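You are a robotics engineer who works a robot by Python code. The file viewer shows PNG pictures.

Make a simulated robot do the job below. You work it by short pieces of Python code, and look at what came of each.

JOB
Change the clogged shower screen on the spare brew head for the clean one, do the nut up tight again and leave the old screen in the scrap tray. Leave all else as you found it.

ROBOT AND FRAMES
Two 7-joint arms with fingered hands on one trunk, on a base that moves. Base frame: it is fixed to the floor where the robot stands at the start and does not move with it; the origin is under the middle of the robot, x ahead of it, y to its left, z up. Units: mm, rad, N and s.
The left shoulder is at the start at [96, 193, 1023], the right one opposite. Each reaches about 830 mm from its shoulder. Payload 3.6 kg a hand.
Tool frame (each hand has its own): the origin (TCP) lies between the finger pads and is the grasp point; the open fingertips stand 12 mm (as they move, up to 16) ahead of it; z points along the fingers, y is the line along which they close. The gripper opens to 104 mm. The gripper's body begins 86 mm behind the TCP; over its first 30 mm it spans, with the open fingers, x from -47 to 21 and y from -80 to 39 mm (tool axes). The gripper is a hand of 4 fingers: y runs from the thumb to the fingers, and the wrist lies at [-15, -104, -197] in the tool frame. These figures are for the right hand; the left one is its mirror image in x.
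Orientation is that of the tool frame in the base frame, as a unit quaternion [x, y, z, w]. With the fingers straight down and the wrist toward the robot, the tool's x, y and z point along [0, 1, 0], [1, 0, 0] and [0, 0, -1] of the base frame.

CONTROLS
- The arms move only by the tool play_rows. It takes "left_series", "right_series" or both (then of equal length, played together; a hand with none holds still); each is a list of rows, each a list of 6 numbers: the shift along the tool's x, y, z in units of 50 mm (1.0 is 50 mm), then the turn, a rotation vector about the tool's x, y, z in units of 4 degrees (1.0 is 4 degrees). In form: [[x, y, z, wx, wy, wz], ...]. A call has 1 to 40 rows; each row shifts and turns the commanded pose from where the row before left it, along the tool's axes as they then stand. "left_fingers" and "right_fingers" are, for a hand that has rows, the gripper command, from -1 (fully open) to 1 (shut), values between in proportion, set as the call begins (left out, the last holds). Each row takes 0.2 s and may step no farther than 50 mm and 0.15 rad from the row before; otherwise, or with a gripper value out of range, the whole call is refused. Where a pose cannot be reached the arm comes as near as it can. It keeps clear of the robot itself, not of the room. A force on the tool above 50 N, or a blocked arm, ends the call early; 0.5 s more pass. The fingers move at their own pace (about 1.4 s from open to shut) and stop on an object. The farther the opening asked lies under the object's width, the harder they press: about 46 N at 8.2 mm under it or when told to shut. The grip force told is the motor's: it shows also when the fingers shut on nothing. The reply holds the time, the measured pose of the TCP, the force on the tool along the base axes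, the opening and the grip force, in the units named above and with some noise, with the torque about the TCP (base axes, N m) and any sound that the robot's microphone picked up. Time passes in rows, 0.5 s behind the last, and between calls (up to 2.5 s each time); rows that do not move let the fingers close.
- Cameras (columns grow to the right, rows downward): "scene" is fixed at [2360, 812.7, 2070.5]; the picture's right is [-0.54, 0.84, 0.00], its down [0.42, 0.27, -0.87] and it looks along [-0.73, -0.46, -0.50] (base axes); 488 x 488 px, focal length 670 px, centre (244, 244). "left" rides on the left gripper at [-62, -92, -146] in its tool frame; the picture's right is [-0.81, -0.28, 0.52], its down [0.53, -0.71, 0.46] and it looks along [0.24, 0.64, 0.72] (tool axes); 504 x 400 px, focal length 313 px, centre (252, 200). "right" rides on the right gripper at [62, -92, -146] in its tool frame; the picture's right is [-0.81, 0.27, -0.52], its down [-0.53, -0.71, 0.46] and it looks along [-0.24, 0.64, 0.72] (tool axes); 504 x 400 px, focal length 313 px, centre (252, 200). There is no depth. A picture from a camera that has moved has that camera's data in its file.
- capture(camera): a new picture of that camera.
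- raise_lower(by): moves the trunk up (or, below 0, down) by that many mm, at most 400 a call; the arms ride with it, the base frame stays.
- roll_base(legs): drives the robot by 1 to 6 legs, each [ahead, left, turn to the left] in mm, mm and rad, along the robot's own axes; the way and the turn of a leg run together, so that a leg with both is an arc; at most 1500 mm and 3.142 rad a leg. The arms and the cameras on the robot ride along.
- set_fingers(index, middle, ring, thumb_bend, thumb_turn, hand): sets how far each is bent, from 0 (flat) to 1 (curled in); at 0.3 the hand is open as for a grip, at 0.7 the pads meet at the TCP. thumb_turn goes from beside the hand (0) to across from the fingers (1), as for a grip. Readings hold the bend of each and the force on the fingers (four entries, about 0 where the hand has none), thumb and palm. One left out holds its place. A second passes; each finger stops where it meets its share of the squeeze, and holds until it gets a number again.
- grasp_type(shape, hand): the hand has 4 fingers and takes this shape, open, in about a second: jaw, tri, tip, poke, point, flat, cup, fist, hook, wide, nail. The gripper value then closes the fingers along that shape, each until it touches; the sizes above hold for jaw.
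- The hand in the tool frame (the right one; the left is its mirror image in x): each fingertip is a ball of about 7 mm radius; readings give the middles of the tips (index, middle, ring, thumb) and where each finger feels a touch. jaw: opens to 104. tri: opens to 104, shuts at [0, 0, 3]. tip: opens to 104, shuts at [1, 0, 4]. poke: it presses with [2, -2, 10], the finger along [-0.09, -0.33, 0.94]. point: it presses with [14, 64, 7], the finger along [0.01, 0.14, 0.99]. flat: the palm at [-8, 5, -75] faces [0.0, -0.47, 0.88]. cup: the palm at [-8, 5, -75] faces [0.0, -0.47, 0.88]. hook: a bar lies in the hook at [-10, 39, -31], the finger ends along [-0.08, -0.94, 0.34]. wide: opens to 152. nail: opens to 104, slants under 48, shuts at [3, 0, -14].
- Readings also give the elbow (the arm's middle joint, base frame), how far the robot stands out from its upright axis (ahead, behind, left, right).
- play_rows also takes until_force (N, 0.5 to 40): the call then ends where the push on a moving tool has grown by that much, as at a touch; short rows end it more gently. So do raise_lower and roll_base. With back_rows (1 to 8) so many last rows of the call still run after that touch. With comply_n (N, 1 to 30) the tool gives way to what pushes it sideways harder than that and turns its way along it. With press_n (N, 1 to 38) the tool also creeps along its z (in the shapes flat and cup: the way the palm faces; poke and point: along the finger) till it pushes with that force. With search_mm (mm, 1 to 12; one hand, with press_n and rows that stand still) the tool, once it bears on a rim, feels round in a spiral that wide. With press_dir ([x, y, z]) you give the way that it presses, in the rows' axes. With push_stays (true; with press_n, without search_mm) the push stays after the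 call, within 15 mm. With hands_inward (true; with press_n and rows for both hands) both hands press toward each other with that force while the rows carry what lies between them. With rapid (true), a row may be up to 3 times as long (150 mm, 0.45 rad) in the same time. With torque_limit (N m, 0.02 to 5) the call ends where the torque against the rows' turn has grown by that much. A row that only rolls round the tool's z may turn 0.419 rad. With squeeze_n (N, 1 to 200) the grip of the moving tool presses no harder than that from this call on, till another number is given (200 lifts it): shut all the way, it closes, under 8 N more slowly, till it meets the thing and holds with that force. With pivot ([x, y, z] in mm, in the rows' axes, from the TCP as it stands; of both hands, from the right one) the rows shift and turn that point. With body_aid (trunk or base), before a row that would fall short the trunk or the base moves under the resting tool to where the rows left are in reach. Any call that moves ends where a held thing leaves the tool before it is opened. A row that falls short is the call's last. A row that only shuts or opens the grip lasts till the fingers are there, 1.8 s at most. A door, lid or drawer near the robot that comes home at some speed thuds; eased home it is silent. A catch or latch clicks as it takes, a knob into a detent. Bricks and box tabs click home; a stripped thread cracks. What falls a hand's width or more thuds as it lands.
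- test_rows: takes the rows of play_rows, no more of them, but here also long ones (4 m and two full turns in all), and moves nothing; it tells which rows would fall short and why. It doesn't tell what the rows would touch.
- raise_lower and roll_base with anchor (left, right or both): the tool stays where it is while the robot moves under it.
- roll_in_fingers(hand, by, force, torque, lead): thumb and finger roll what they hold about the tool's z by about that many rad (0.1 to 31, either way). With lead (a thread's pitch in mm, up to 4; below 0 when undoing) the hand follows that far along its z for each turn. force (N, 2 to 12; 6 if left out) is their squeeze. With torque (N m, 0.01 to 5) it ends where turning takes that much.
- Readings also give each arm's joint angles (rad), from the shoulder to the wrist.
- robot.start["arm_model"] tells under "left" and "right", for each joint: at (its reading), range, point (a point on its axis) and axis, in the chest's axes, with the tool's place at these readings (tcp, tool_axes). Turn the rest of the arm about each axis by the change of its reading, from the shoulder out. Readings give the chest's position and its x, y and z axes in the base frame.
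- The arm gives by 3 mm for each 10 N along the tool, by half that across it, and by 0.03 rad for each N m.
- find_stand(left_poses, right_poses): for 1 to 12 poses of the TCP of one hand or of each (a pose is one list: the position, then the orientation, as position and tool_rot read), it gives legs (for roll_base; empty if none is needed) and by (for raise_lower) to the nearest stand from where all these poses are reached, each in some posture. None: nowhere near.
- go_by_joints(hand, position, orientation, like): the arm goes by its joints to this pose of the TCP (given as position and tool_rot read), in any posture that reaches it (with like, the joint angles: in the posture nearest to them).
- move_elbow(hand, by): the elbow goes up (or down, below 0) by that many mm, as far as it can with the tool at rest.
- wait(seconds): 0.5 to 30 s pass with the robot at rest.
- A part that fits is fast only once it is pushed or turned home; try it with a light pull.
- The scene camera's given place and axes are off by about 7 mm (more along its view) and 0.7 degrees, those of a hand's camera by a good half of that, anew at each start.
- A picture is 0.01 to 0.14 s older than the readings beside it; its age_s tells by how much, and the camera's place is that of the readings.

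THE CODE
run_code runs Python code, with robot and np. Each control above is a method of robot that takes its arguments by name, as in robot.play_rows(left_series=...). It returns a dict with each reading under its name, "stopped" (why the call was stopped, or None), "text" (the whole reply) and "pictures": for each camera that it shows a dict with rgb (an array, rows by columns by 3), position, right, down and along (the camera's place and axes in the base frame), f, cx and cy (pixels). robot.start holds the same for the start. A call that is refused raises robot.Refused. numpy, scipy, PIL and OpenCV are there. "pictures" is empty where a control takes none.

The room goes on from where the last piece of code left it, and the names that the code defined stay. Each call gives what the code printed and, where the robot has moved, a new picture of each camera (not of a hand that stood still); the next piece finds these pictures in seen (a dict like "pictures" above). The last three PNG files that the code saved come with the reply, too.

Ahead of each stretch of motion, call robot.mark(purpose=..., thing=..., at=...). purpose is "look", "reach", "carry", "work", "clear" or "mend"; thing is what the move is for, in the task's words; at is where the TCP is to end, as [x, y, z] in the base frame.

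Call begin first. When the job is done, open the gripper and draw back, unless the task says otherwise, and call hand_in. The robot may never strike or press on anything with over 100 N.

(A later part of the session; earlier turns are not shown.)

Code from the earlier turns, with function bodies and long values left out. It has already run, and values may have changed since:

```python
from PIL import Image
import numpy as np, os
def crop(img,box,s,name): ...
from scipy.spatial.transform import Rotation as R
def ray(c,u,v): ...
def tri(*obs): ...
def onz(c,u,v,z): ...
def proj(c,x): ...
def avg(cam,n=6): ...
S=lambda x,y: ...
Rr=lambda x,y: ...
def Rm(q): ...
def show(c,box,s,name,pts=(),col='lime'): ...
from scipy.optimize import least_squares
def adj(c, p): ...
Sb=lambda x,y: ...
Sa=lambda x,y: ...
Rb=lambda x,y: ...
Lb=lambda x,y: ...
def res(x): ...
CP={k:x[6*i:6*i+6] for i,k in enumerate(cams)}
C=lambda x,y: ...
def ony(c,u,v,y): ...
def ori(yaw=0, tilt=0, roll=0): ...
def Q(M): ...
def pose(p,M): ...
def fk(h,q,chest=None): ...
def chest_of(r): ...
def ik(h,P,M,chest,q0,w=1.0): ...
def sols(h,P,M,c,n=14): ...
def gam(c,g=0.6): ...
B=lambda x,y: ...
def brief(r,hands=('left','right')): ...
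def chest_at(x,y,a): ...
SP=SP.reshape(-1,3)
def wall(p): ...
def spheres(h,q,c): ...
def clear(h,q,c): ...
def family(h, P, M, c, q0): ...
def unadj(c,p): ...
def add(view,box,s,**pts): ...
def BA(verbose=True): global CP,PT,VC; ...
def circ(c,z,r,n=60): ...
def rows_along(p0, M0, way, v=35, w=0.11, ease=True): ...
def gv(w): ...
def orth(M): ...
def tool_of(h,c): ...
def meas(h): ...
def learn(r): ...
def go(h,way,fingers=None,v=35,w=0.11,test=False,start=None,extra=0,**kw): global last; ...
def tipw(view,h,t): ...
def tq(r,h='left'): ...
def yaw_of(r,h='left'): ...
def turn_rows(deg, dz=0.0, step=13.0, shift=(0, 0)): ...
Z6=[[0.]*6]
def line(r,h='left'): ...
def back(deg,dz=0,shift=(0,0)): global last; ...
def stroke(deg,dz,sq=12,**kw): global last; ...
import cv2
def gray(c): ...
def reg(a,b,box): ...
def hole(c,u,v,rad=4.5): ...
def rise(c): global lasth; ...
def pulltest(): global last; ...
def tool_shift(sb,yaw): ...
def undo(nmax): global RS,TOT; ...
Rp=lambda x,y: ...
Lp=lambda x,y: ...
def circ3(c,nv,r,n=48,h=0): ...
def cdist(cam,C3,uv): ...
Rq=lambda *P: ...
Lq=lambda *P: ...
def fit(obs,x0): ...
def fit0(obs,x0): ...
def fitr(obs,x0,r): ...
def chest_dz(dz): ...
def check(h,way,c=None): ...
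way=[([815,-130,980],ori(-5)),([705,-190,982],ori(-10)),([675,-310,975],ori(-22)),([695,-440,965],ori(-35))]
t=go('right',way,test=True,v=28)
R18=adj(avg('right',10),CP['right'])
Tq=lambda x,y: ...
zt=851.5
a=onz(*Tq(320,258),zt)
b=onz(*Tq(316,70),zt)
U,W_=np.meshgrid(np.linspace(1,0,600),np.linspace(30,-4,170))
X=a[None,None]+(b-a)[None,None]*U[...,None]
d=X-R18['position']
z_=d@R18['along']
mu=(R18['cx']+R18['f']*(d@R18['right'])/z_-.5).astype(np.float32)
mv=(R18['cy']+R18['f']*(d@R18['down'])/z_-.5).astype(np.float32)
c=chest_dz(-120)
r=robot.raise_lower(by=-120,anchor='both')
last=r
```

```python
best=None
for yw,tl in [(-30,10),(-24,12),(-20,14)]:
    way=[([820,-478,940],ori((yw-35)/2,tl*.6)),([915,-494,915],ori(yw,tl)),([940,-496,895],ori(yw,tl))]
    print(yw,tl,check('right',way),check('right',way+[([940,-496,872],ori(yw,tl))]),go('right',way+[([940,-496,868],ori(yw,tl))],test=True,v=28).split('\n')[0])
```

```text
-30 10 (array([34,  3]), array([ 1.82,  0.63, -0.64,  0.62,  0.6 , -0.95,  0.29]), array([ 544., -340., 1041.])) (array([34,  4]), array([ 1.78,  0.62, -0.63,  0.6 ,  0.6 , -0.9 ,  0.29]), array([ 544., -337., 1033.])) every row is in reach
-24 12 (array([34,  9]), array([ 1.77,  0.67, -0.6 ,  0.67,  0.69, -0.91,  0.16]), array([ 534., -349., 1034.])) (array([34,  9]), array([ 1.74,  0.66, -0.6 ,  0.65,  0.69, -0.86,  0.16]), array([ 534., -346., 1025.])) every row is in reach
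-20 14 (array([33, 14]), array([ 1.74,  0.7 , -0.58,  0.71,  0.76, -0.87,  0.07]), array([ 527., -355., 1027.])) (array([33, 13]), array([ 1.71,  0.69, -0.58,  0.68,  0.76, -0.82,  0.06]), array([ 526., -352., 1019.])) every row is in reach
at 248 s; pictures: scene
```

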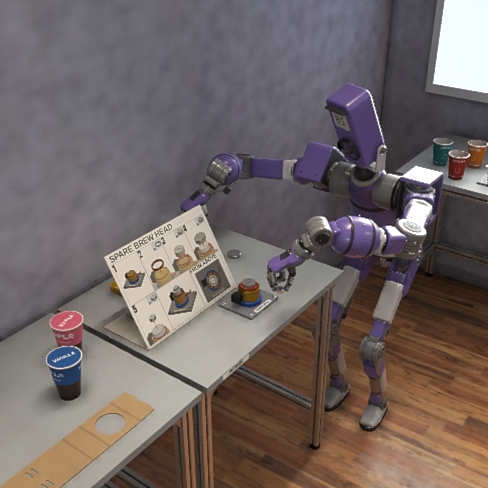

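```python
g0=onz(*Tq(231,310),853.5);g1=onz(*Tq(0,270),853.5);print(g0,g1)
nv=np.array([np.cos(-.08),np.sin(-.08),0]);p,d=ray(*Tq(170,0));g2=p+d*((g0-p)@nv)/(d@nv);print(g2)
print('foot near-front',onz(*Tq(0,481),853.5))
GUS=np.array([g0+(g2-g0)*t for t in np.linspace(0,(1050-853)/(g2[2]-853),25)]);print(GUS[-1])
SP=np.vstack([SP,GUS])
for yw,tl in [(-18,12),(-10,12)]:
    way=[([730,-490,930],ori(-22,4)),([820,-508,908],ori(yw+3,tl*.8)),([910,-503,906],ori(yw,tl)),([940,-499,892],ori(yw,tl))]
    print(yw,tl,check('right',way),check('right',way+[([940,-499,872],ori(yw,tl))]),go('right',way+[([940,-499,868],ori(yw,tl))],test=True,v=28).split('\n')[0])
```

```text
[ 854.  -392.3  853.5] [ 858.5 -315.6  853.5]
[ 856.8461323  -356.79927556  978.60953099]
foot near-front [ 774.5 -320.8  853.5]
[ 858.46373821 -336.62235627 1049.71582384]
-18 12 (array([26, 26]), array([ 1.8 ,  0.67, -0.59,  0.58,  0.83, -0.87, -0.06]), array([ 537., -348., 1041.])) (array([26, 21]), array([ 1.78,  0.65, -0.59,  0.55,  0.84, -0.82, -0.08]), array([ 538., -345., 1034.])) every row is in reach
-10 12 (array([26, 43]), array([ 1.89,  0.63, -0.56,  0.38,  1.  , -0.85, -0.4 ]), array([ 548., -340., 1061.])) (array([26, 37]), array([ 1.88,  0.6 , -0.55,  0.3 ,  1.02, -0.8 , -0.47]), array([ 553., -334., 1059.])) every row is in reach
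at 248 s; pictures: scene
```

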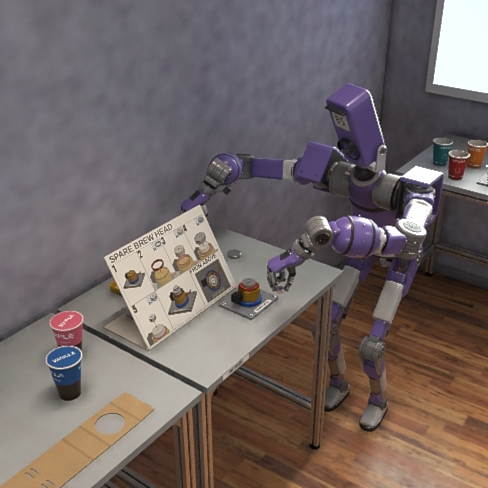

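```python
yw,tl=-13,13;MT=ori(yw,tl)
way=[([730,-488,930],ori(-20,4)),([820,-506,908],ori(yw+1,tl*.8)),([908,-503,906],MT),([937,-499,893],MT)]
print(check('right',way))
robot.mark(purpose='carry',thing='clogged shower screen to the scrap tray',at=[937.,-499.,872.])
go('right',way,v=24);line(last,'right')
R19=adj(avg('right',5),CP['right']);show(gam(R19,.8),(0,0,504,400),2.2,'a.png',circ([937,-499],853.5,24,24))
```

```text
(array([26, 37]), array([ 1.79,  0.69, -0.57,  0.58,  0.93, -0.86, -0.21]), array([ 532., -353., 1039.]))
stopped: None clock 251.8
right pos [937.2, -497.2, 893.0] yaw -12.9 z [ 0.221 -0.05  -0.974] F [0.6, -0.2, -0.8] T [0.0, -0.01, 0.0] w 39.6 g 7.6
   q [1.778, 0.675, -0.525, 0.597, 0.888, -0.876, -0.201] elbow [530.7, -352.3, 1035.1] ff [3.4, 4.6, 0.1, 0.0, 8.3, 0.1] tips [[7.7, 23.9, 4.4], [-9.0, 25.1, 4.2], [-24.9, -4.6, -64.6], [-0.9, -32.2, 3.8]]
base [236.0, 46.7, -0.078] out [795.0, 277.0, 357.0, 534.0] chest [300.1, 43.7, 1112.6] [0.8405, -0.0641, -0.538] [-332.0, 204.0]
right joints allow a turn about the tool's z of : [1.047, 0.0]
stops so far : 1
251.8 yaw -12.9 pos [937.2, -497.2, 893.0] Fm None F [0.6, -0.2, -0.8] T [0.0, -0.01, 0.0] w 39.6 touch [[6.2, 18.6, 4.7], [-8.6, 21.3, 3.6], None, [-1.3, -27.2, 2.5]] None {}
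at 252 s; pictures: scene, right, a.png
```

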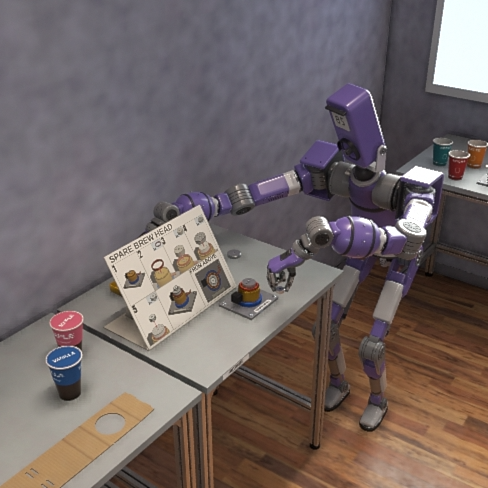

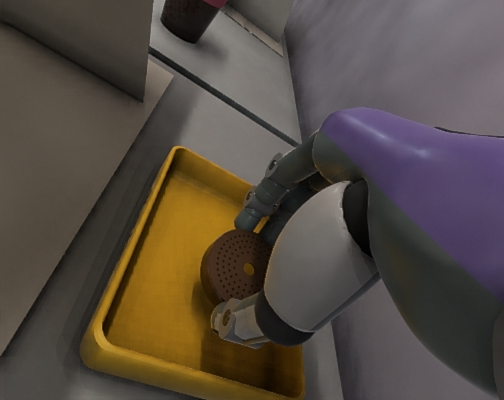

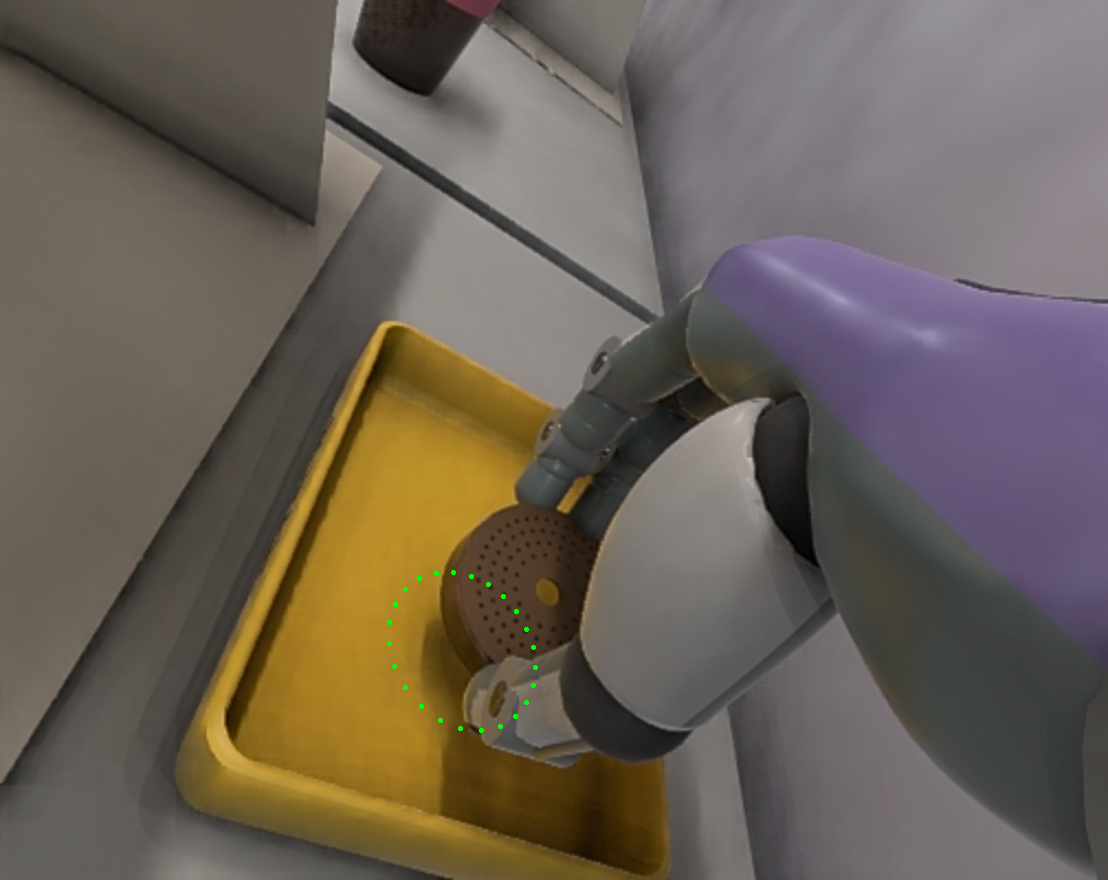

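```python
MT=ori(-15,13)
way=[([948,-498,884],MT),([950,-498,866],MT)]
print(check('right',way));t=go('right',way,test=True,v=5);print(t)
if t.startswith('every'):
    go('right',way,v=5,until_force=2);line(last,'right')
    R20=adj(avg('right',5),CP['right']);show(gam(R20,.7),(60,130,340,400),3.6,'a.png')
```

```text
(array([61, 21]), array([ 1.87,  0.57, -0.52,  0.29,  0.9 , -0.74, -0.33]), array([ 557., -326., 1055.]))
every row is in reach
right fingertips at the last pose, as now bent (base frame): [[974.0, -496.0, 865.0], [971.0, -513.0, 866.0], [923.0, -516.0, 926.0], [919.0, -490.0, 854.0]]
stopped: stopped in row 8 (right hand): the force on the tool changed by as much as was asked; the commanded pose now lies on the row's line, as far along as the tool got clock 253.9
right pos [948.4, -497.6, 873.4] yaw -15.0 z [ 0.218 -0.058 -0.974] F [0.7, 0.1, -0.2] T [-0.01, -0.01, -0.03] w 40.5 g 8.3
   q [1.831, 0.602, -0.527, 0.415, 0.871, -0.785, -0.248] elbow [551.2, -336.8, 1043.7] ff [4.1, 4.2, 0.0, 0.0, 8.2, 0.0] tips [[7.7, 23.9, 4.4], [-9.0, 25.1, 4.2], [-24.9, -4.6, -64.6], [-0.4, -32.1, 3.5]]
base [236.0, 46.7, -0.078] out [805.0, 277.0, 357.0, 534.0] chest [299.9, 43.7, 1112.5] [0.8406, -0.064, -0.5379] [-333.0, 203.0]
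right joints allow a turn about the tool's z of : [0.873, 0.0]
stops so far : 1
stopped in row 8 (right hand) : the force on the tool changed by as much as was asked; the commanded pose now lies on the row's line, as far along as the tool got
253.9 yaw -15.0 pos [948.4, -497.6, 873.4] Fm None F [0.7, 0.1, -0.2] T [-0.01, -0.01, -0.03] w 40.5 touch [[7.7, 19.0, 3.4], [-9.5, 21.2, 3.4], None, [-1.4, -26.6, 2.7]] stopped in row 8 (right hand): the force on the tool changed by as much as was asked; the commanded pose now lies on the row's line, as far along as the tool got {'stopped in row 8 (right hand)': "the force on the tool changed by as much as was asked; the commanded pose now lies on the row's line, as far along as the tool got"}
at 254 s; pictures: scene, right, a.png
```

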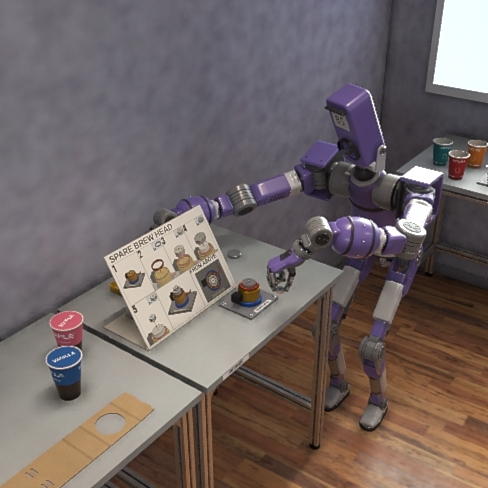

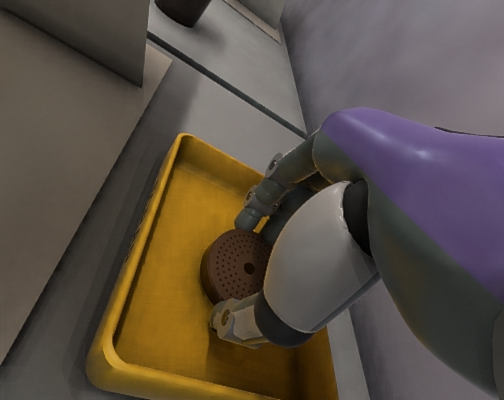

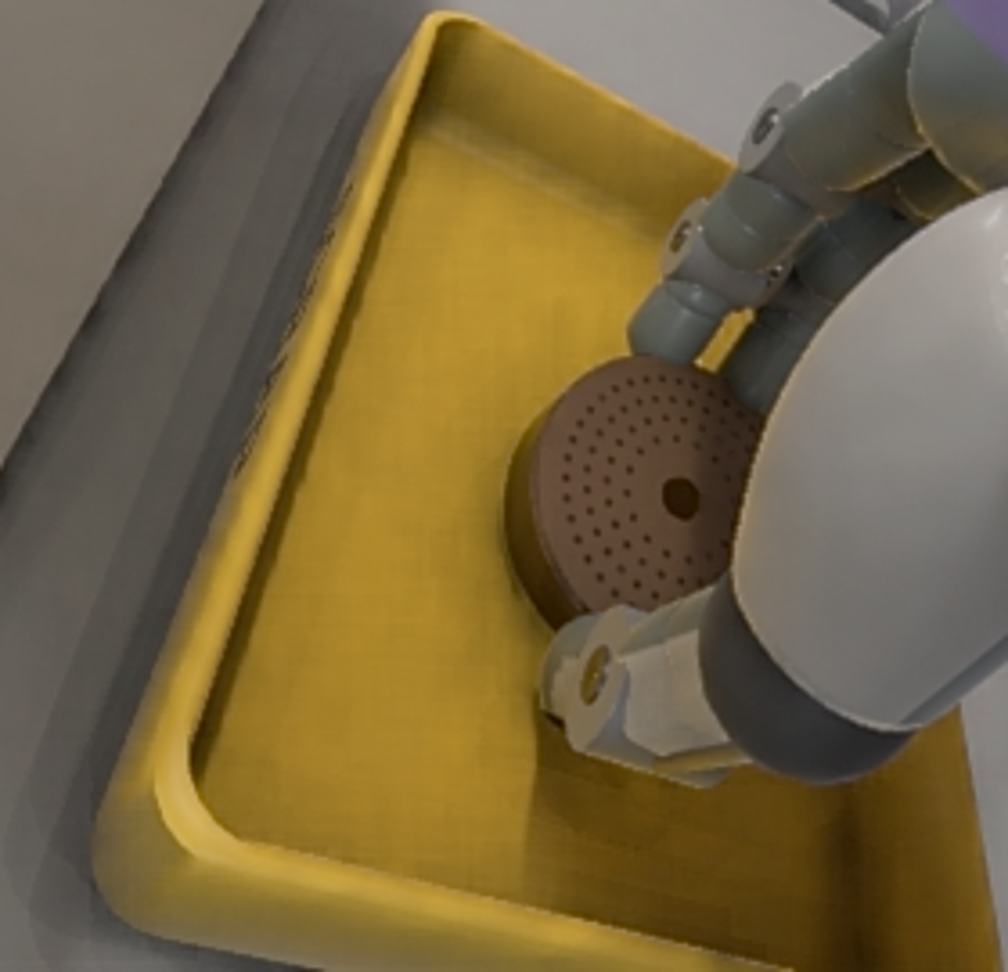

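```python
robot.mark(purpose='clear',thing='clogged shower screen',at=[725.,-482.,925.])
r=robot.play_rows(right_series=Z6*2,right_fingers=gv(56));line(r,'right');last=r
way=[([946,-498,893],MT),([925,-501,907],ori(-13,13)),([820,-506,910],ori(-12,10)),([725,-482,925],ori(-14,3))]
print(check('right',way))
go('right',way,v=26)
R21=adj(avg('right',5),CP['right']);show(gam(R21,.7),(0,0,504,400),2.2,'a.png')
for dz in (0,120,190):
  c=chest_dz(dz);print('== dz',dz)
  for yw in (-5,20,40):
    F=[q for q in family('right',np.array([608,-327,865]),ori(yw),c,np.zeros(7)) if q[0]>-.3 and -1.3<q[2]<.7]
    print(yw)
    for q in F: print('    ',q.round(2),fk('right',q,c)[2][3].round(),clear('right',q,c))
```

```text
255.3 yaw -15.0 pos [948.5, -495.9, 876.1] Fm [0.54, -0.06, 1.11] F [0.9, 0.2, 2.3] T [0.01, 0.11, 0.04] w 58.2 touch [None, None, None, [4.3, -43.9, 10.9]] None {}
(array([27, 29]), array([ 1.03,  1.45, -0.32,  1.68,  1.25, -1.07,  0.36]), array([ 324., -461., 1073.]))
stopped: None clock 258.1
right pos [724.0, -480.6, 922.6] yaw -14.1 z [ 0.056 -0.01  -0.998] F [-0.5, -0.4, -0.3] T [-0.04, 0.01, 0.03] w 56.1 g 0.0
   q [0.984, 1.45, -0.274, 1.696, 1.243, -1.061, 0.374] elbow [322.3, -462.7, 1068.3] ff [0.1, 0.1, 0.0, 0.0, 0.0, 0.0] tips [[9.1, 34.8, 3.9], [-8.9, 35.1, 4.2], [-25.2, -7.5, -56.1], [0.2, -36.4, 2.3]]
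base [235.9, 46.7, -0.078] out [711.0, 278.0, 357.0, 583.0] chest [299.4, 42.8, 1112.0] [0.84, -0.064, -0.5388] [-333.0, 203.0]
right joints allow a turn about the tool's z of : [2.793, -1.571]
stops so far : 1
== dz 0
-5
     [ 1.54  1.78 -1.2   2.39  0.99 -0.86  0.89] [ 251. -458. 1132.] (24, 130)
     [ 1.18  1.83 -0.9   2.39  0.96 -0.77  0.97] [ 259. -455. 1160.] (27, 130)
     [ 0.76  1.99 -0.6   2.39  0.87 -0.6   1.18] [ 282. -442. 1215.] (43, 130)
     [ 0.02  1.15  0.6   2.39  0.99 -1.29  0.58] [ 242. -439.  994.] (43, 130)
20
     [ 1.53  1.8  -1.2   2.24  1.49 -0.67  0.07] [ 247. -457. 1136.] (25, 122)
     [ 1.16  1.86 -0.9   2.24  1.53 -0.55  0.08] [ 256. -454. 1167.] (29, 122)
     [ 0.67  2.06 -0.6   2.24  1.66 -0.26  0.07] [ 291. -433. 1236.] (52, 122)
     [ 0.13  1.08  0.6   2.24  1.31 -1.28 -0.05] [ 246. -430.  970.] (52, 122)
40
     [ 1.56  1.75 -1.2   2.1   1.9  -0.77 -0.57] [ 260. -460. 1125.] (23, 119)
     [ 1.56  1.75 -1.2   2.1  -1.25  0.77  2.57] [ 260. -460. 1125.] (23, 119)
     [ 1.2   1.79 -0.9   2.1   1.97 -0.69 -0.62] [ 266. -458. 1148.] (25, 119)
     [ 1.2   1.79 -0.9   2.1  -1.17  0.69  2.52] [ 266. -458. 1148.] (25, 119)
     [ 0.77  1.92 -0.6   2.1   2.2  -0.53 -0.78] [ 284. -449. 1195.] (36, 119)
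     [ 0.77  1.92 -0.6   2.1  -0.95  0.53  2.36] [ 284. -449. 1195.] (36, 119)
     [ 0.06  1.22  0.6   2.1   1.63 -1.19 -0.48] [ 256. -447. 1010.] (36, 119)
== dz 120
-5
     [ 1.05  1.55 -1.2   2.18  0.55 -0.71  1.14] [ 282. -461. 1199.] (23, 130)
     [ 0.75  1.55 -0.9   2.18  0.55 -0.71  1.13] [ 281. -461. 1197.] (23, 130)
     [ 0.46  1.54 -0.6   2.18  0.56 -0.72  1.12] [ 280. -461. 1195.] (23, 130)
     [ 0.17  1.52 -0.3   2.18  0.57 -0.73  1.08] [ 276. -461. 1188.] (24, 130)
     [-0.02  1.34 -0.    2.18  0.64 -0.84  0.86] [ 251. -452. 1143.] (31, 130)
     [-0.29  1.8  -0.    2.18  0.36 -0.6   1.51] [ 324. -457. 1253.] (31, 130)
     [ 0.17  0.61  0.3   2.18  0.62 -1.33  0.15] [ 228. -332.  970.] (148, 130)
     [ 0.46  0.04  0.6   2.18  0.36 -1.66 -0.45] [ 309. -181.  909.] (196, 130)
20
     [ 1.07  1.58 -1.2   2.04  1.15 -0.44  0.22] [ 278. -462. 1205.] (23, 122)
     [ 0.77  1.58 -0.9   2.04  1.15 -0.44  0.23] [ 279. -462. 1206.] (23, 122)
     [ 0.47  1.58 -0.6   2.04  1.15 -0.43  0.23] [ 279. -462. 1207.] (23, 122)
     [ 0.16  1.59 -0.3   2.04  1.14 -0.42  0.24] [ 281. -462. 1210.] (23, 122)
     [-0.12  1.57 -0.    2.04  1.15 -0.45  0.22] [ 280. -462. 1204.] (23, 121)
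     [ 0.16  0.79  0.3   2.04  1.04 -1.21 -0.29] [ 231. -373. 1005.] (107, 122)
     [ 0.47  0.22  0.6   2.04  0.7  -1.74 -0.72] [ 308. -234.  919.] (156, 122)
40
     [ 1.12  1.54 -1.2   1.9   1.81 -0.54 -0.68] [ 287. -461. 1197.] (24, 119)
     [ 1.12  1.54 -1.2   1.9  -1.34  0.54  2.46] [ 287. -461. 1197.] (24, 119)
     [ 0.83  1.53 -0.9   1.9   1.79 -0.55 -0.68] [ 286. -461. 1193.] (24, 119)
     [ 0.83  1.53 -0.9   1.9  -1.35  0.55  2.47] [ 285. -461. 1193.] (24, 119)
     [ 0.55  1.51 -0.6   1.9   1.77 -0.57 -0.67] [ 283. -461. 1188.] (24, 119)
     [ 0.55  1.51 -0.6   1.9  -1.37  0.57  2.47] [ 283. -461. 1188.] (24, 119)
     [ 0.29  1.47 -0.3   1.9   1.72 -0.62 -0.65] [ 277. -459. 1176.] (25, 119)
     [ 0.14  1.28 -0.    1.9   1.57 -0.83 -0.63] [ 258. -447. 1125.] (36, 119)
     [ 0.29  0.76  0.3   1.9   1.24 -1.39 -0.73] [ 258. -369.  997.] (114, 119)
     [ 0.55  0.28  0.6   1.9   0.84 -1.88 -1.01] [ 330. -254.  928.] (129, 119)
== dz 190
-5
     [ 0.85  1.39 -1.2   1.99  0.38 -0.65  1.2 ] [ 291. -452. 1220.] (33, 130)
     [ 0.59  1.36 -0.9   1.99  0.42 -0.67  1.11] [ 281. -450. 1207.] (35, 130)
     [ 0.35  1.29 -0.6   1.99  0.47 -0.71  0.97] [ 266. -444. 1187.] (39, 130)
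     [ 0.15  1.16 -0.3   1.99  0.53 -0.79  0.76] [ 244. -429. 1151.] (53, 130)
     [ 0.06  0.85 -0.    1.99  0.57 -0.97  0.39] [ 218. -379. 1082.] (100, 130)
     [ 0.15  0.39  0.3   1.99  0.5  -1.23 -0.09] [ 227. -270. 1002.] (196, 130)
     [ 0.35 -0.02  0.6   1.99  0.33 -1.43 -0.55] [ 288. -159.  975.] (196, 130)
20
     [ 0.88  1.41 -1.2   1.85  1.04 -0.36  0.23] [ 290. -454. 1227.] (31, 122)
     [ 0.62  1.38 -0.9   1.85  1.07 -0.41  0.16] [ 281. -452. 1215.] (32, 122)
     [ 0.38  1.33 -0.6   1.85  1.09 -0.48  0.07] [ 269. -448. 1198.] (36, 122)
     [ 0.18  1.21 -0.3   1.85  1.1  -0.61 -0.06] [ 251. -436. 1165.] (46, 122)
     [ 0.1   0.94 -0.    1.85  1.06 -0.87 -0.26] [ 229. -397. 1102.] (83, 122)
     [ 0.18  0.52  0.3   1.85  0.89 -1.24 -0.55] [ 237. -309. 1020.] (156, 122)
     [ 0.38  0.13  0.6   1.85  0.62 -1.57 -0.89] [ 295. -207.  981.] (156, 122)
40
     [ 0.94  1.37 -1.2   1.71  1.82 -0.47 -0.8 ] [ 300. -452. 1221.] (34, 119)
     [ 0.94  1.37 -1.2   1.71 -1.32  0.47  2.34] [ 300. -452. 1221.] (34, 119)
     [ 0.69  1.34 -0.9   1.71  1.74 -0.53 -0.78] [ 290. -449. 1207.] (36, 119)
     [ 0.69  1.34 -0.9   1.71 -1.4   0.53  2.37] [ 290. -449. 1207.] (36, 119)
     [ 0.46  1.28 -0.6   1.71  1.65 -0.62 -0.75] [ 279. -444. 1186.] (41, 119)
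     [ 0.46  1.28 -0.6   1.71 -1.49  0.62  2.39] [ 279. -444. 1186.] (41, 119)
     [ 0.29  1.15 -0.3   1.71  1.53 -0.77 -0.75] [ 263. -430. 1152.] (53, 119)
     [ 0.29  1.15 -0.3   1.71 -1.61  0.77  2.39] [ 263. -430. 1152.] (53, 119)
     [ 0.22  0.91 -0.    1.71  1.34 -1.04 -0.8 ] [ 250. -393. 1093.] (89, 119)
     [ 0.29  0.55  0.3   1.71  1.07 -1.4  -0.94] [ 264. -317. 1024.] (129, 119)
     [ 0.46  0.2   0.6   1.71  0.74 -1.73 -1.19] [ 318. -231.  990.] (129, 119)
at 258 s; pictures: scene, right, a.png
```

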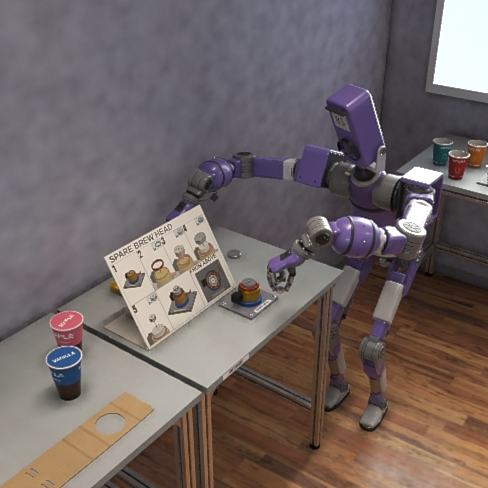

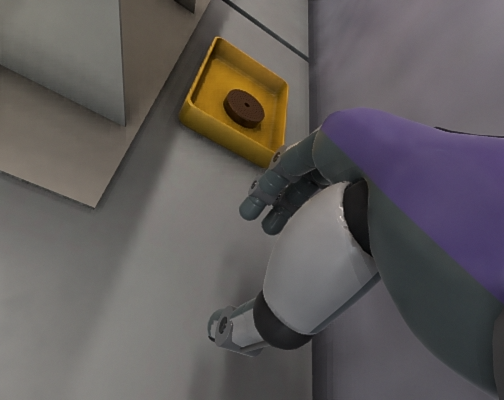

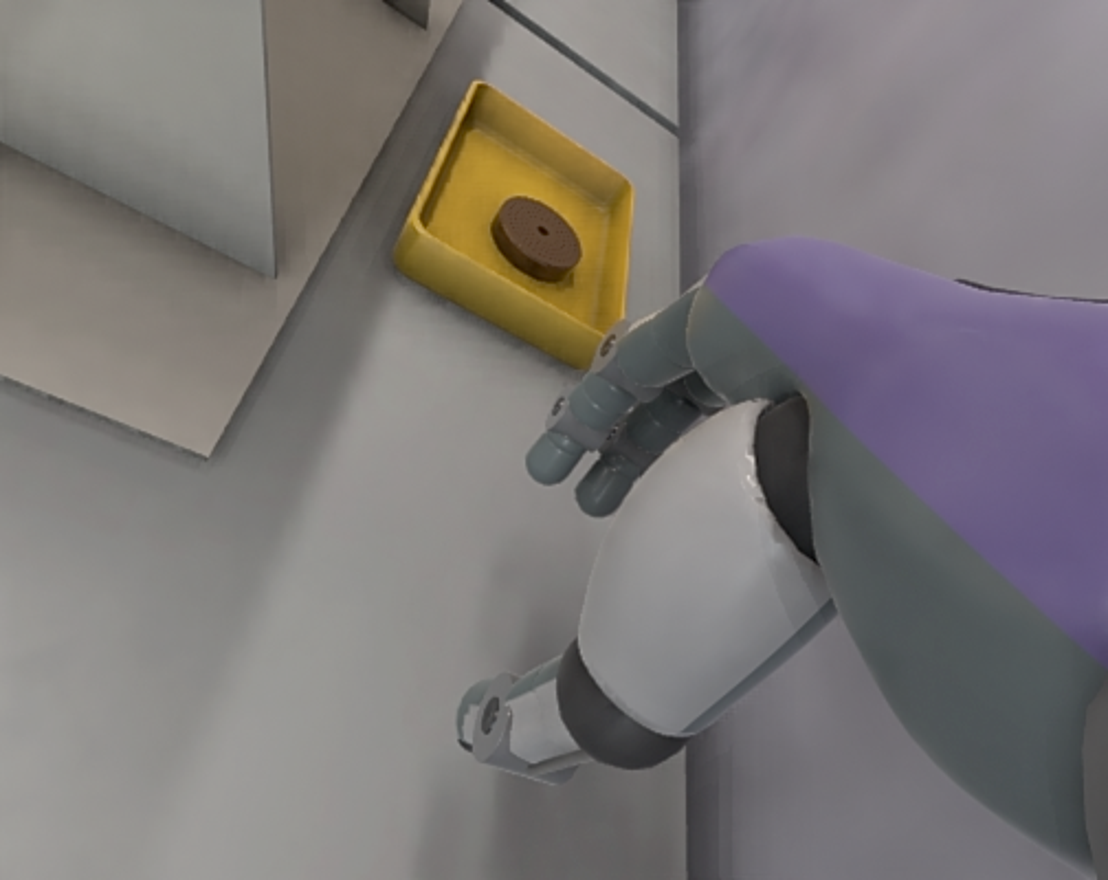

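```python
robot.mark(purpose='reach',thing='clean shower screen',at=[608.,-327.,866.])
r=robot.raise_lower(by=145,anchor='both');brief(r);last=r;line(r,'left')
SC=PT['scr'];print(SC)
way=[([655,-400,920],ori(-9)),([615,-340,905],ori(-5)),([SC[0],SC[1],888],ori(-5))]
print(check('right',way));print(go('right',way,test=True,v=26))
```

```text
stopped: None clock 261.0
left pos [888.8, 16.5, 982.2] yaw -58.2 z [-0.003  0.003 -1.   ] F [0.0, 0.0, 0.3] T [0.01, -0.01, 0.01] w 21.5 g 5.2
   q [1.719, 0.267, -1.401, 0.866, 1.613, -0.944, -0.442] elbow [603.5, 266.6, 1198.0] ff [5.2, 0.1, 0.1, 0.0, 5.2, 0.0] tips [[-0.9, 17.7, 4.1], [8.8, -2.0, -58.2], [25.6, -5.0, -65.2], [-1.1, -16.8, 2.6]]
right pos [723.4, -481.3, 921.5] yaw -14.0 z [ 0.048 -0.013 -0.999] F [-0.2, -0.2, 0.0] T [0.01, 0.03, 0.05] w 56.1 g 0.0
   q [0.771, 1.175, -0.48, 1.445, 1.019, -0.836, 0.311] elbow [326.0, -436.0, 1141.9] ff [0.0, 0.0, 0.0, 0.0, 0.1, 0.0] tips [[9.1, 34.8, 3.9], [-8.9, 35.1, 4.2], [-25.2, -7.5, -56.1], [0.2, -36.4, 2.3]]
base [235.9, 46.7, -0.078] out [711.0, 260.0, 318.0, 565.0] chest [261.6, 44.6, 1256.6] [0.9398, -0.0716, -0.3342] [-478.0, 58.0]
stops so far : 1
261.0 yaw -58.2 pos [888.8, 16.5, 982.2] Fm None F [0.0, 0.0, 0.3] T [0.01, -0.01, 0.01] w 21.5 touch [[0.0, 12.6, 4.0], None, None, [-2.6, -11.3, 2.9]] None {}
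[ 608.89873311 -327.1167103   863.74724986]
(array([ 23, 113]), array([ 0.34,  1.45, -0.52,  2.13,  0.6 , -0.77,  1.01]), array([ 268., -458., 1198.]))
every row is in reach
right fingertips at the last pose, as now bent (base frame): [[644.0, -321.0, 885.0], [643.0, -339.0, 885.0], [599.0, -351.0, 944.0], [573.0, -323.0, 885.0]]
at 261 s; pictures: scene
```

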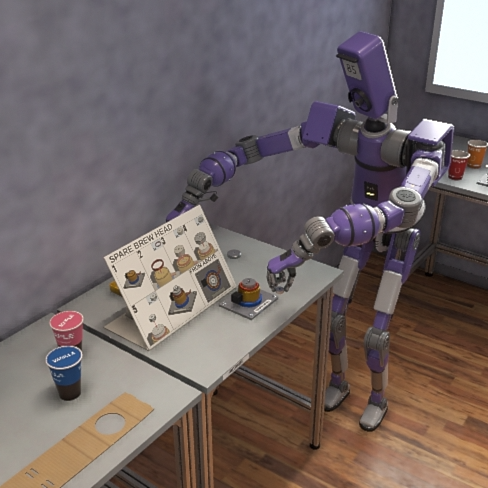

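```python
go('right',way,fingers=gv(66),v=26)
R22raw=avg('right',6);R22=adj(R22raw,CP['right']);p,M=meas('right');print(p)
tp=[p+M@np.array(t) for t in last['right_fingertips']]
show(gam(R22,.7),(170,170,350,350),6,'a.png',tp+circ(SC,SC[2],24,30)+circ(SC,SC[2]-12,24,30)+[SC])
```

```text
stopped: None clock 263.4
right pos [610.8, -327.1, 890.6] yaw -5.1 z [ 0.     0.003 -1.   ] F [1.5, -0.8, -0.2] T [-0.03, 0.02, -0.01] w 64.9 g 0.2
   q [0.311, 1.442, -0.482, 2.129, 0.602, -0.77, 0.997] elbow [265.8, -455.3, 1194.2] ff [0.1, 0.0, 0.0, 0.0, 0.0, 0.0] tips [[8.9, 40.7, 3.1], [-8.9, 39.6, 4.4], [-25.2, -7.5, -56.1], [0.1, -40.9, 2.8]]
base [235.9, 46.7, -0.078] out [711.0, 260.0, 319.0, 570.0] chest [261.6, 44.6, 1256.6] [0.9398, -0.0716, -0.3342] [-478.0, 58.0]
right joints allow a turn about the tool's z of : [2.269, -0.349]
stops so far : 1
[ 609.80931755 -326.89431541  889.21665834]
at 263 s; pictures: scene, right, a.png
```

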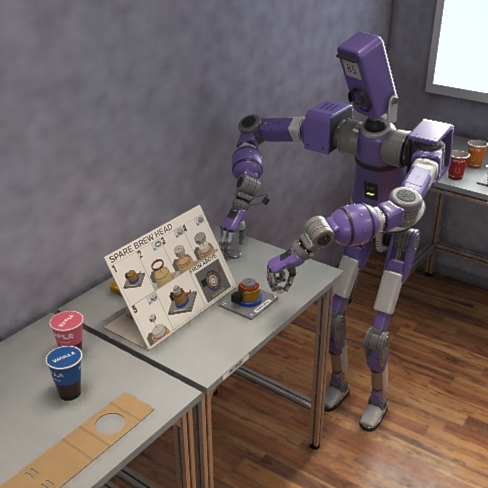

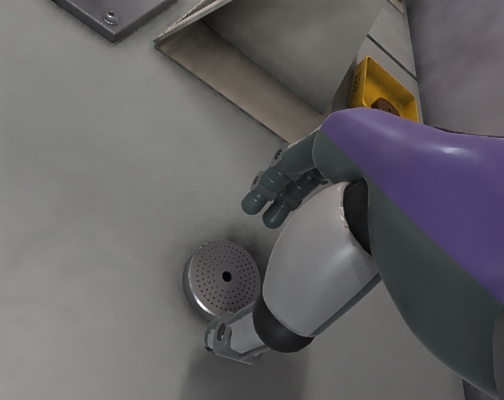

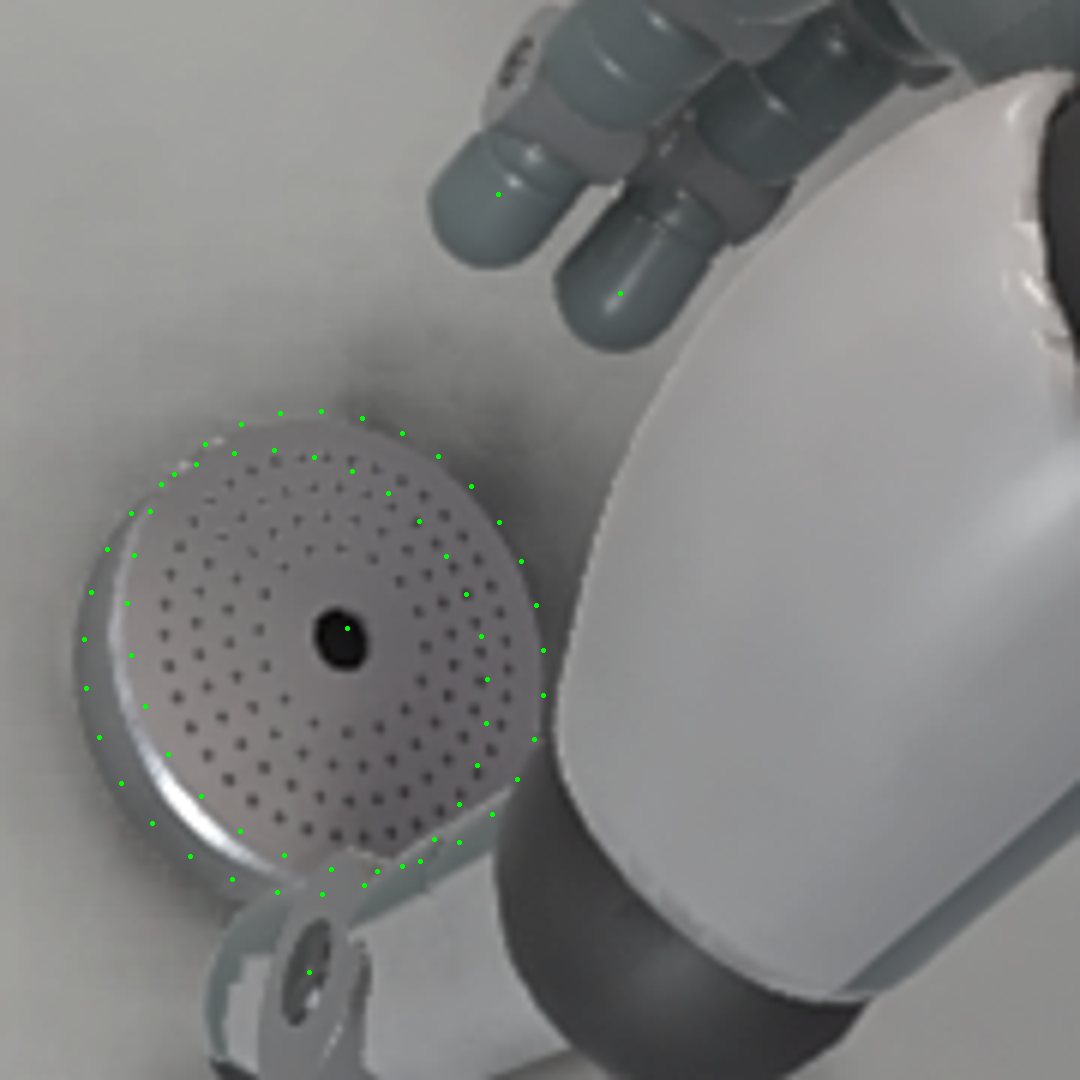

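```python
show(gam(R22,.6),(335,50,425,125),8,'c.png')
h_=onz(R22,170+341/6,170+639/6,863.3);print(h_)
p0,M0=meas('right')
tgt=np.array([h_[0],h_[1],863.9])+[0.3,0.2,0]
go('right',[(tgt,ori(-5))],fingers=gv(59),v=9,start=(p0,M0),until_force=3)
if not last['stopped']:
    r=robot.play_rows(right_series=Z6*4,right_fingers=1,squeeze_n=10);line(r,'right');last=r
R23raw=avg('right',6);R23=adj(R23raw,CP['right']);print(meas('right'))
show(gam(R23,.7),(150,170,330,350),6,'a.png')
```

```text
[ 607.7 -326.9  863.3]
stopped: None clock 264.8
right pos [609.3, -326.5, 863.6] yaw -5.1 z [-0.001  0.004 -1.   ] F [0.3, -0.2, 0.5] T [0.01, -0.01, 0.02] w 58.8 g 0.1
   q [0.295, 1.375, -0.503, 2.079, 0.543, -0.752, 0.983] elbow [264.7, -451.9, 1174.2] ff [0.1, 0.0, 0.0, 0.0, 0.0, 0.1] tips [[9.0, 36.6, 3.7], [-8.2, 36.8, 4.9], [-24.9, -6.9, -54.9], [-0.4, -36.7, 3.0]]
base [235.9, 46.7, -0.078] out [711.0, 260.0, 319.0, 567.0] chest [261.6, 44.6, 1256.6] [0.9398, -0.0716, -0.3343] [-478.0, 58.0]
right joints allow a turn about the tool's z of : [1.396, -0.349]
stops so far : 1
266.7 yaw -5.1 pos [609.3, -326.5, 863.9] Fm [0.01, -0.07, 0.02] F [-0.3, 0.4, 0.1] T [0.0, -0.02, 0.0] w 41.7 touch [[8.6, 21.4, 3.8], [-7.9, 22.8, 4.2], None, [-1.2, -24.7, 3.4]] None {}
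(array([ 609.45330292, -327.41479294,  864.10915301]), array([[ 8.87462025e-02,  9.96053687e-01,  1.07925754e-03],
       [ 9.96051138e-01, -8.87485890e-02,  2.41213830e-03],
       [ 2.49840183e-03,  8.60927583e-04, -9.99996508e-01]]))
at 267 s; pictures: scene, right, c.png, a.png
```

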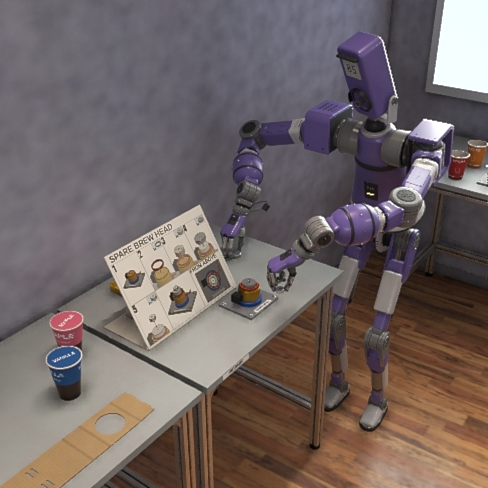

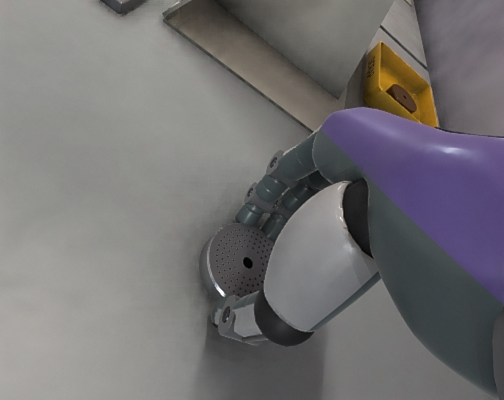

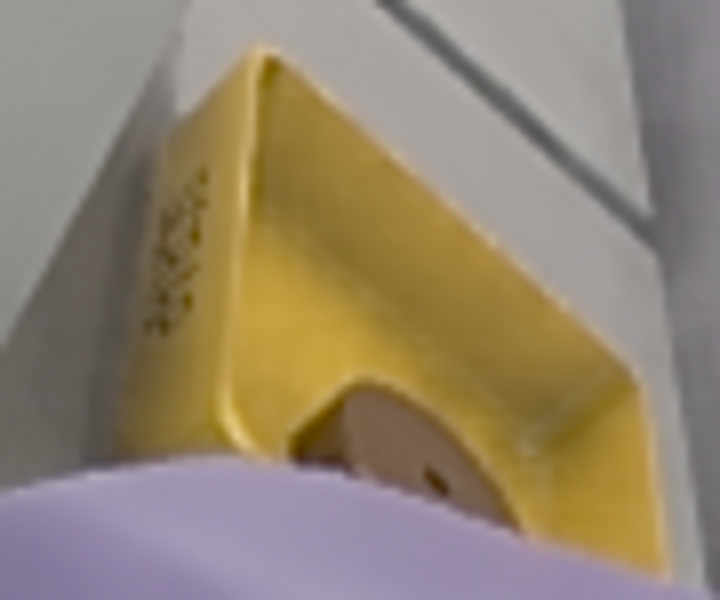

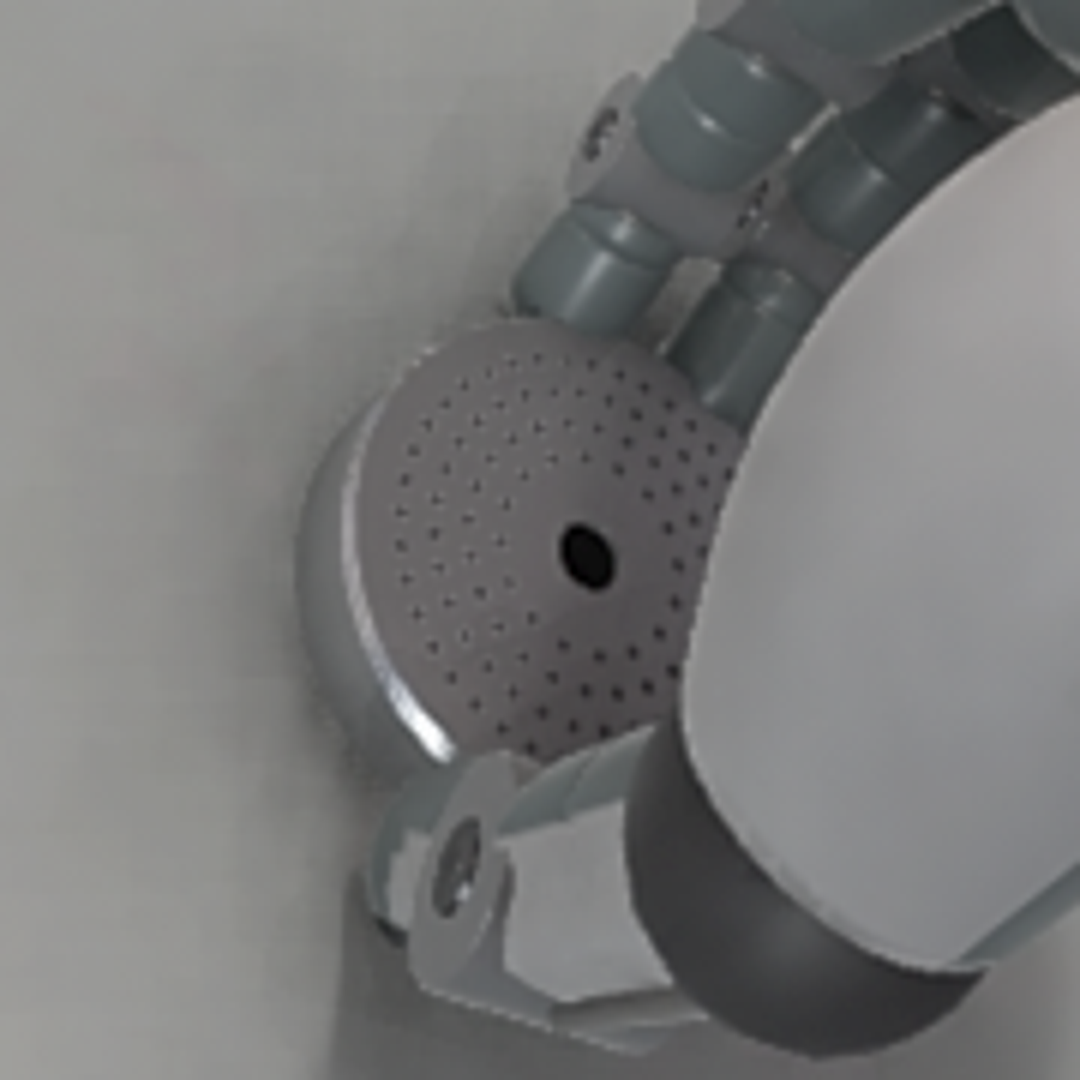

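```python
MRo=ori(-5)
way=[([612,-324,885],MRo),([680,-225,955],MRo),([790,-140,972],MRo),([832,-125,966],MRo),([837,-124.3,957],MRo)]
print(check('right',way));t=go('right',way,test=True,v=26);print(t)
robot.mark(purpose='carry',thing='clean shower screen',at=[837.,-124.,933.])
if t.startswith('every'):
    go('right',way,v=26);line(last,'right')
    L24raw=avg('left',8);R24raw=avg('right',8);L24=adj(L24raw,CP['left']);R24=adj(R24raw,CP['right'])
    show(gam(R24,.7),(150,170,330,350),6,'a.png');show(gam(L24,.7),(310,30,460,170),7,'b.png')
# straighten the tray's label from the picture at the clean screen
a=np.array([891.3,-434.8,851.5]);b=np.array([1036,-446.4,851.5]);ims=[]
for cam in (R22,R23):
    U,W_=np.meshgrid(np.linspace(1,0,600),np.linspace(28,-4,140));X=a[None,None]+(b-a)[None,None]*U[...,None];X[...,2]+=W_
    d=X-cam['position'];z_=d@cam['along'];mu=(cam['cx']+cam['f']*(d@cam['right'])/z_-.5).astype(np.float32);mv=(cam['cy']+cam['f']*(d@cam['down'])/z_-.5).astype(np.float32)
    ims.append(cv2.remap(gam(cam,.6)['rgb'],mu,mv,cv2.INTER_CUBIC))
Image.fromarray(np.vstack(ims)).save('c.png')
```

```text
(array([28, 50]), array([ 1.23,  0.44, -0.81,  1.52,  0.48, -1.39,  0.71]), array([ 495., -281., 1082.]))
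every row is in reach
right fingertips at the last pose, as now bent (base frame): [[862.0, -116.0, 952.0], [862.0, -135.0, 952.0], [826.0, -147.0, 1019.0], [805.0, -120.0, 953.0]]
stopped: None clock 270.7
right pos [834.9, -122.1, 955.0] yaw -5.0 z [ 0.001 -0.004 -1.   ] F [0.0, 0.8, -0.2] T [-0.02, 0.0, -0.05] w 40.9 g 10.6
   q [1.197, 0.424, -0.784, 1.522, 0.45, -1.4, 0.695] elbow [492.3, -275.8, 1076.8] ff [4.4, 4.7, 0.0, 0.0, 9.1, 0.1] tips [[8.8, 27.1, 4.0], [-8.4, 28.2, 4.6], [-25.0, -4.2, -65.8], [1.1, -29.5, 3.9]]
base [235.9, 46.7, -0.078] out [711.0, 260.0, 317.0, 380.0] chest [261.5, 45.3, 1259.4] [0.9417, -0.0718, -0.3288] [-478.0, 58.0]
right joints allow a turn about the tool's z of : [1.571, -1.571]
stops so far : 1
270.7 yaw -5.0 pos [834.9, -122.1, 955.0] Fm None F [0.0, 0.8, -0.2] T [-0.02, 0.0, -0.05] w 40.9 touch [[7.7, 22.4, 3.8], [-8.0, 22.5, 3.4], None, [-0.8, -24.8, 2.5]] None {}
at 271 s; pictures: scene, right, a.png, b.png, c.png
```

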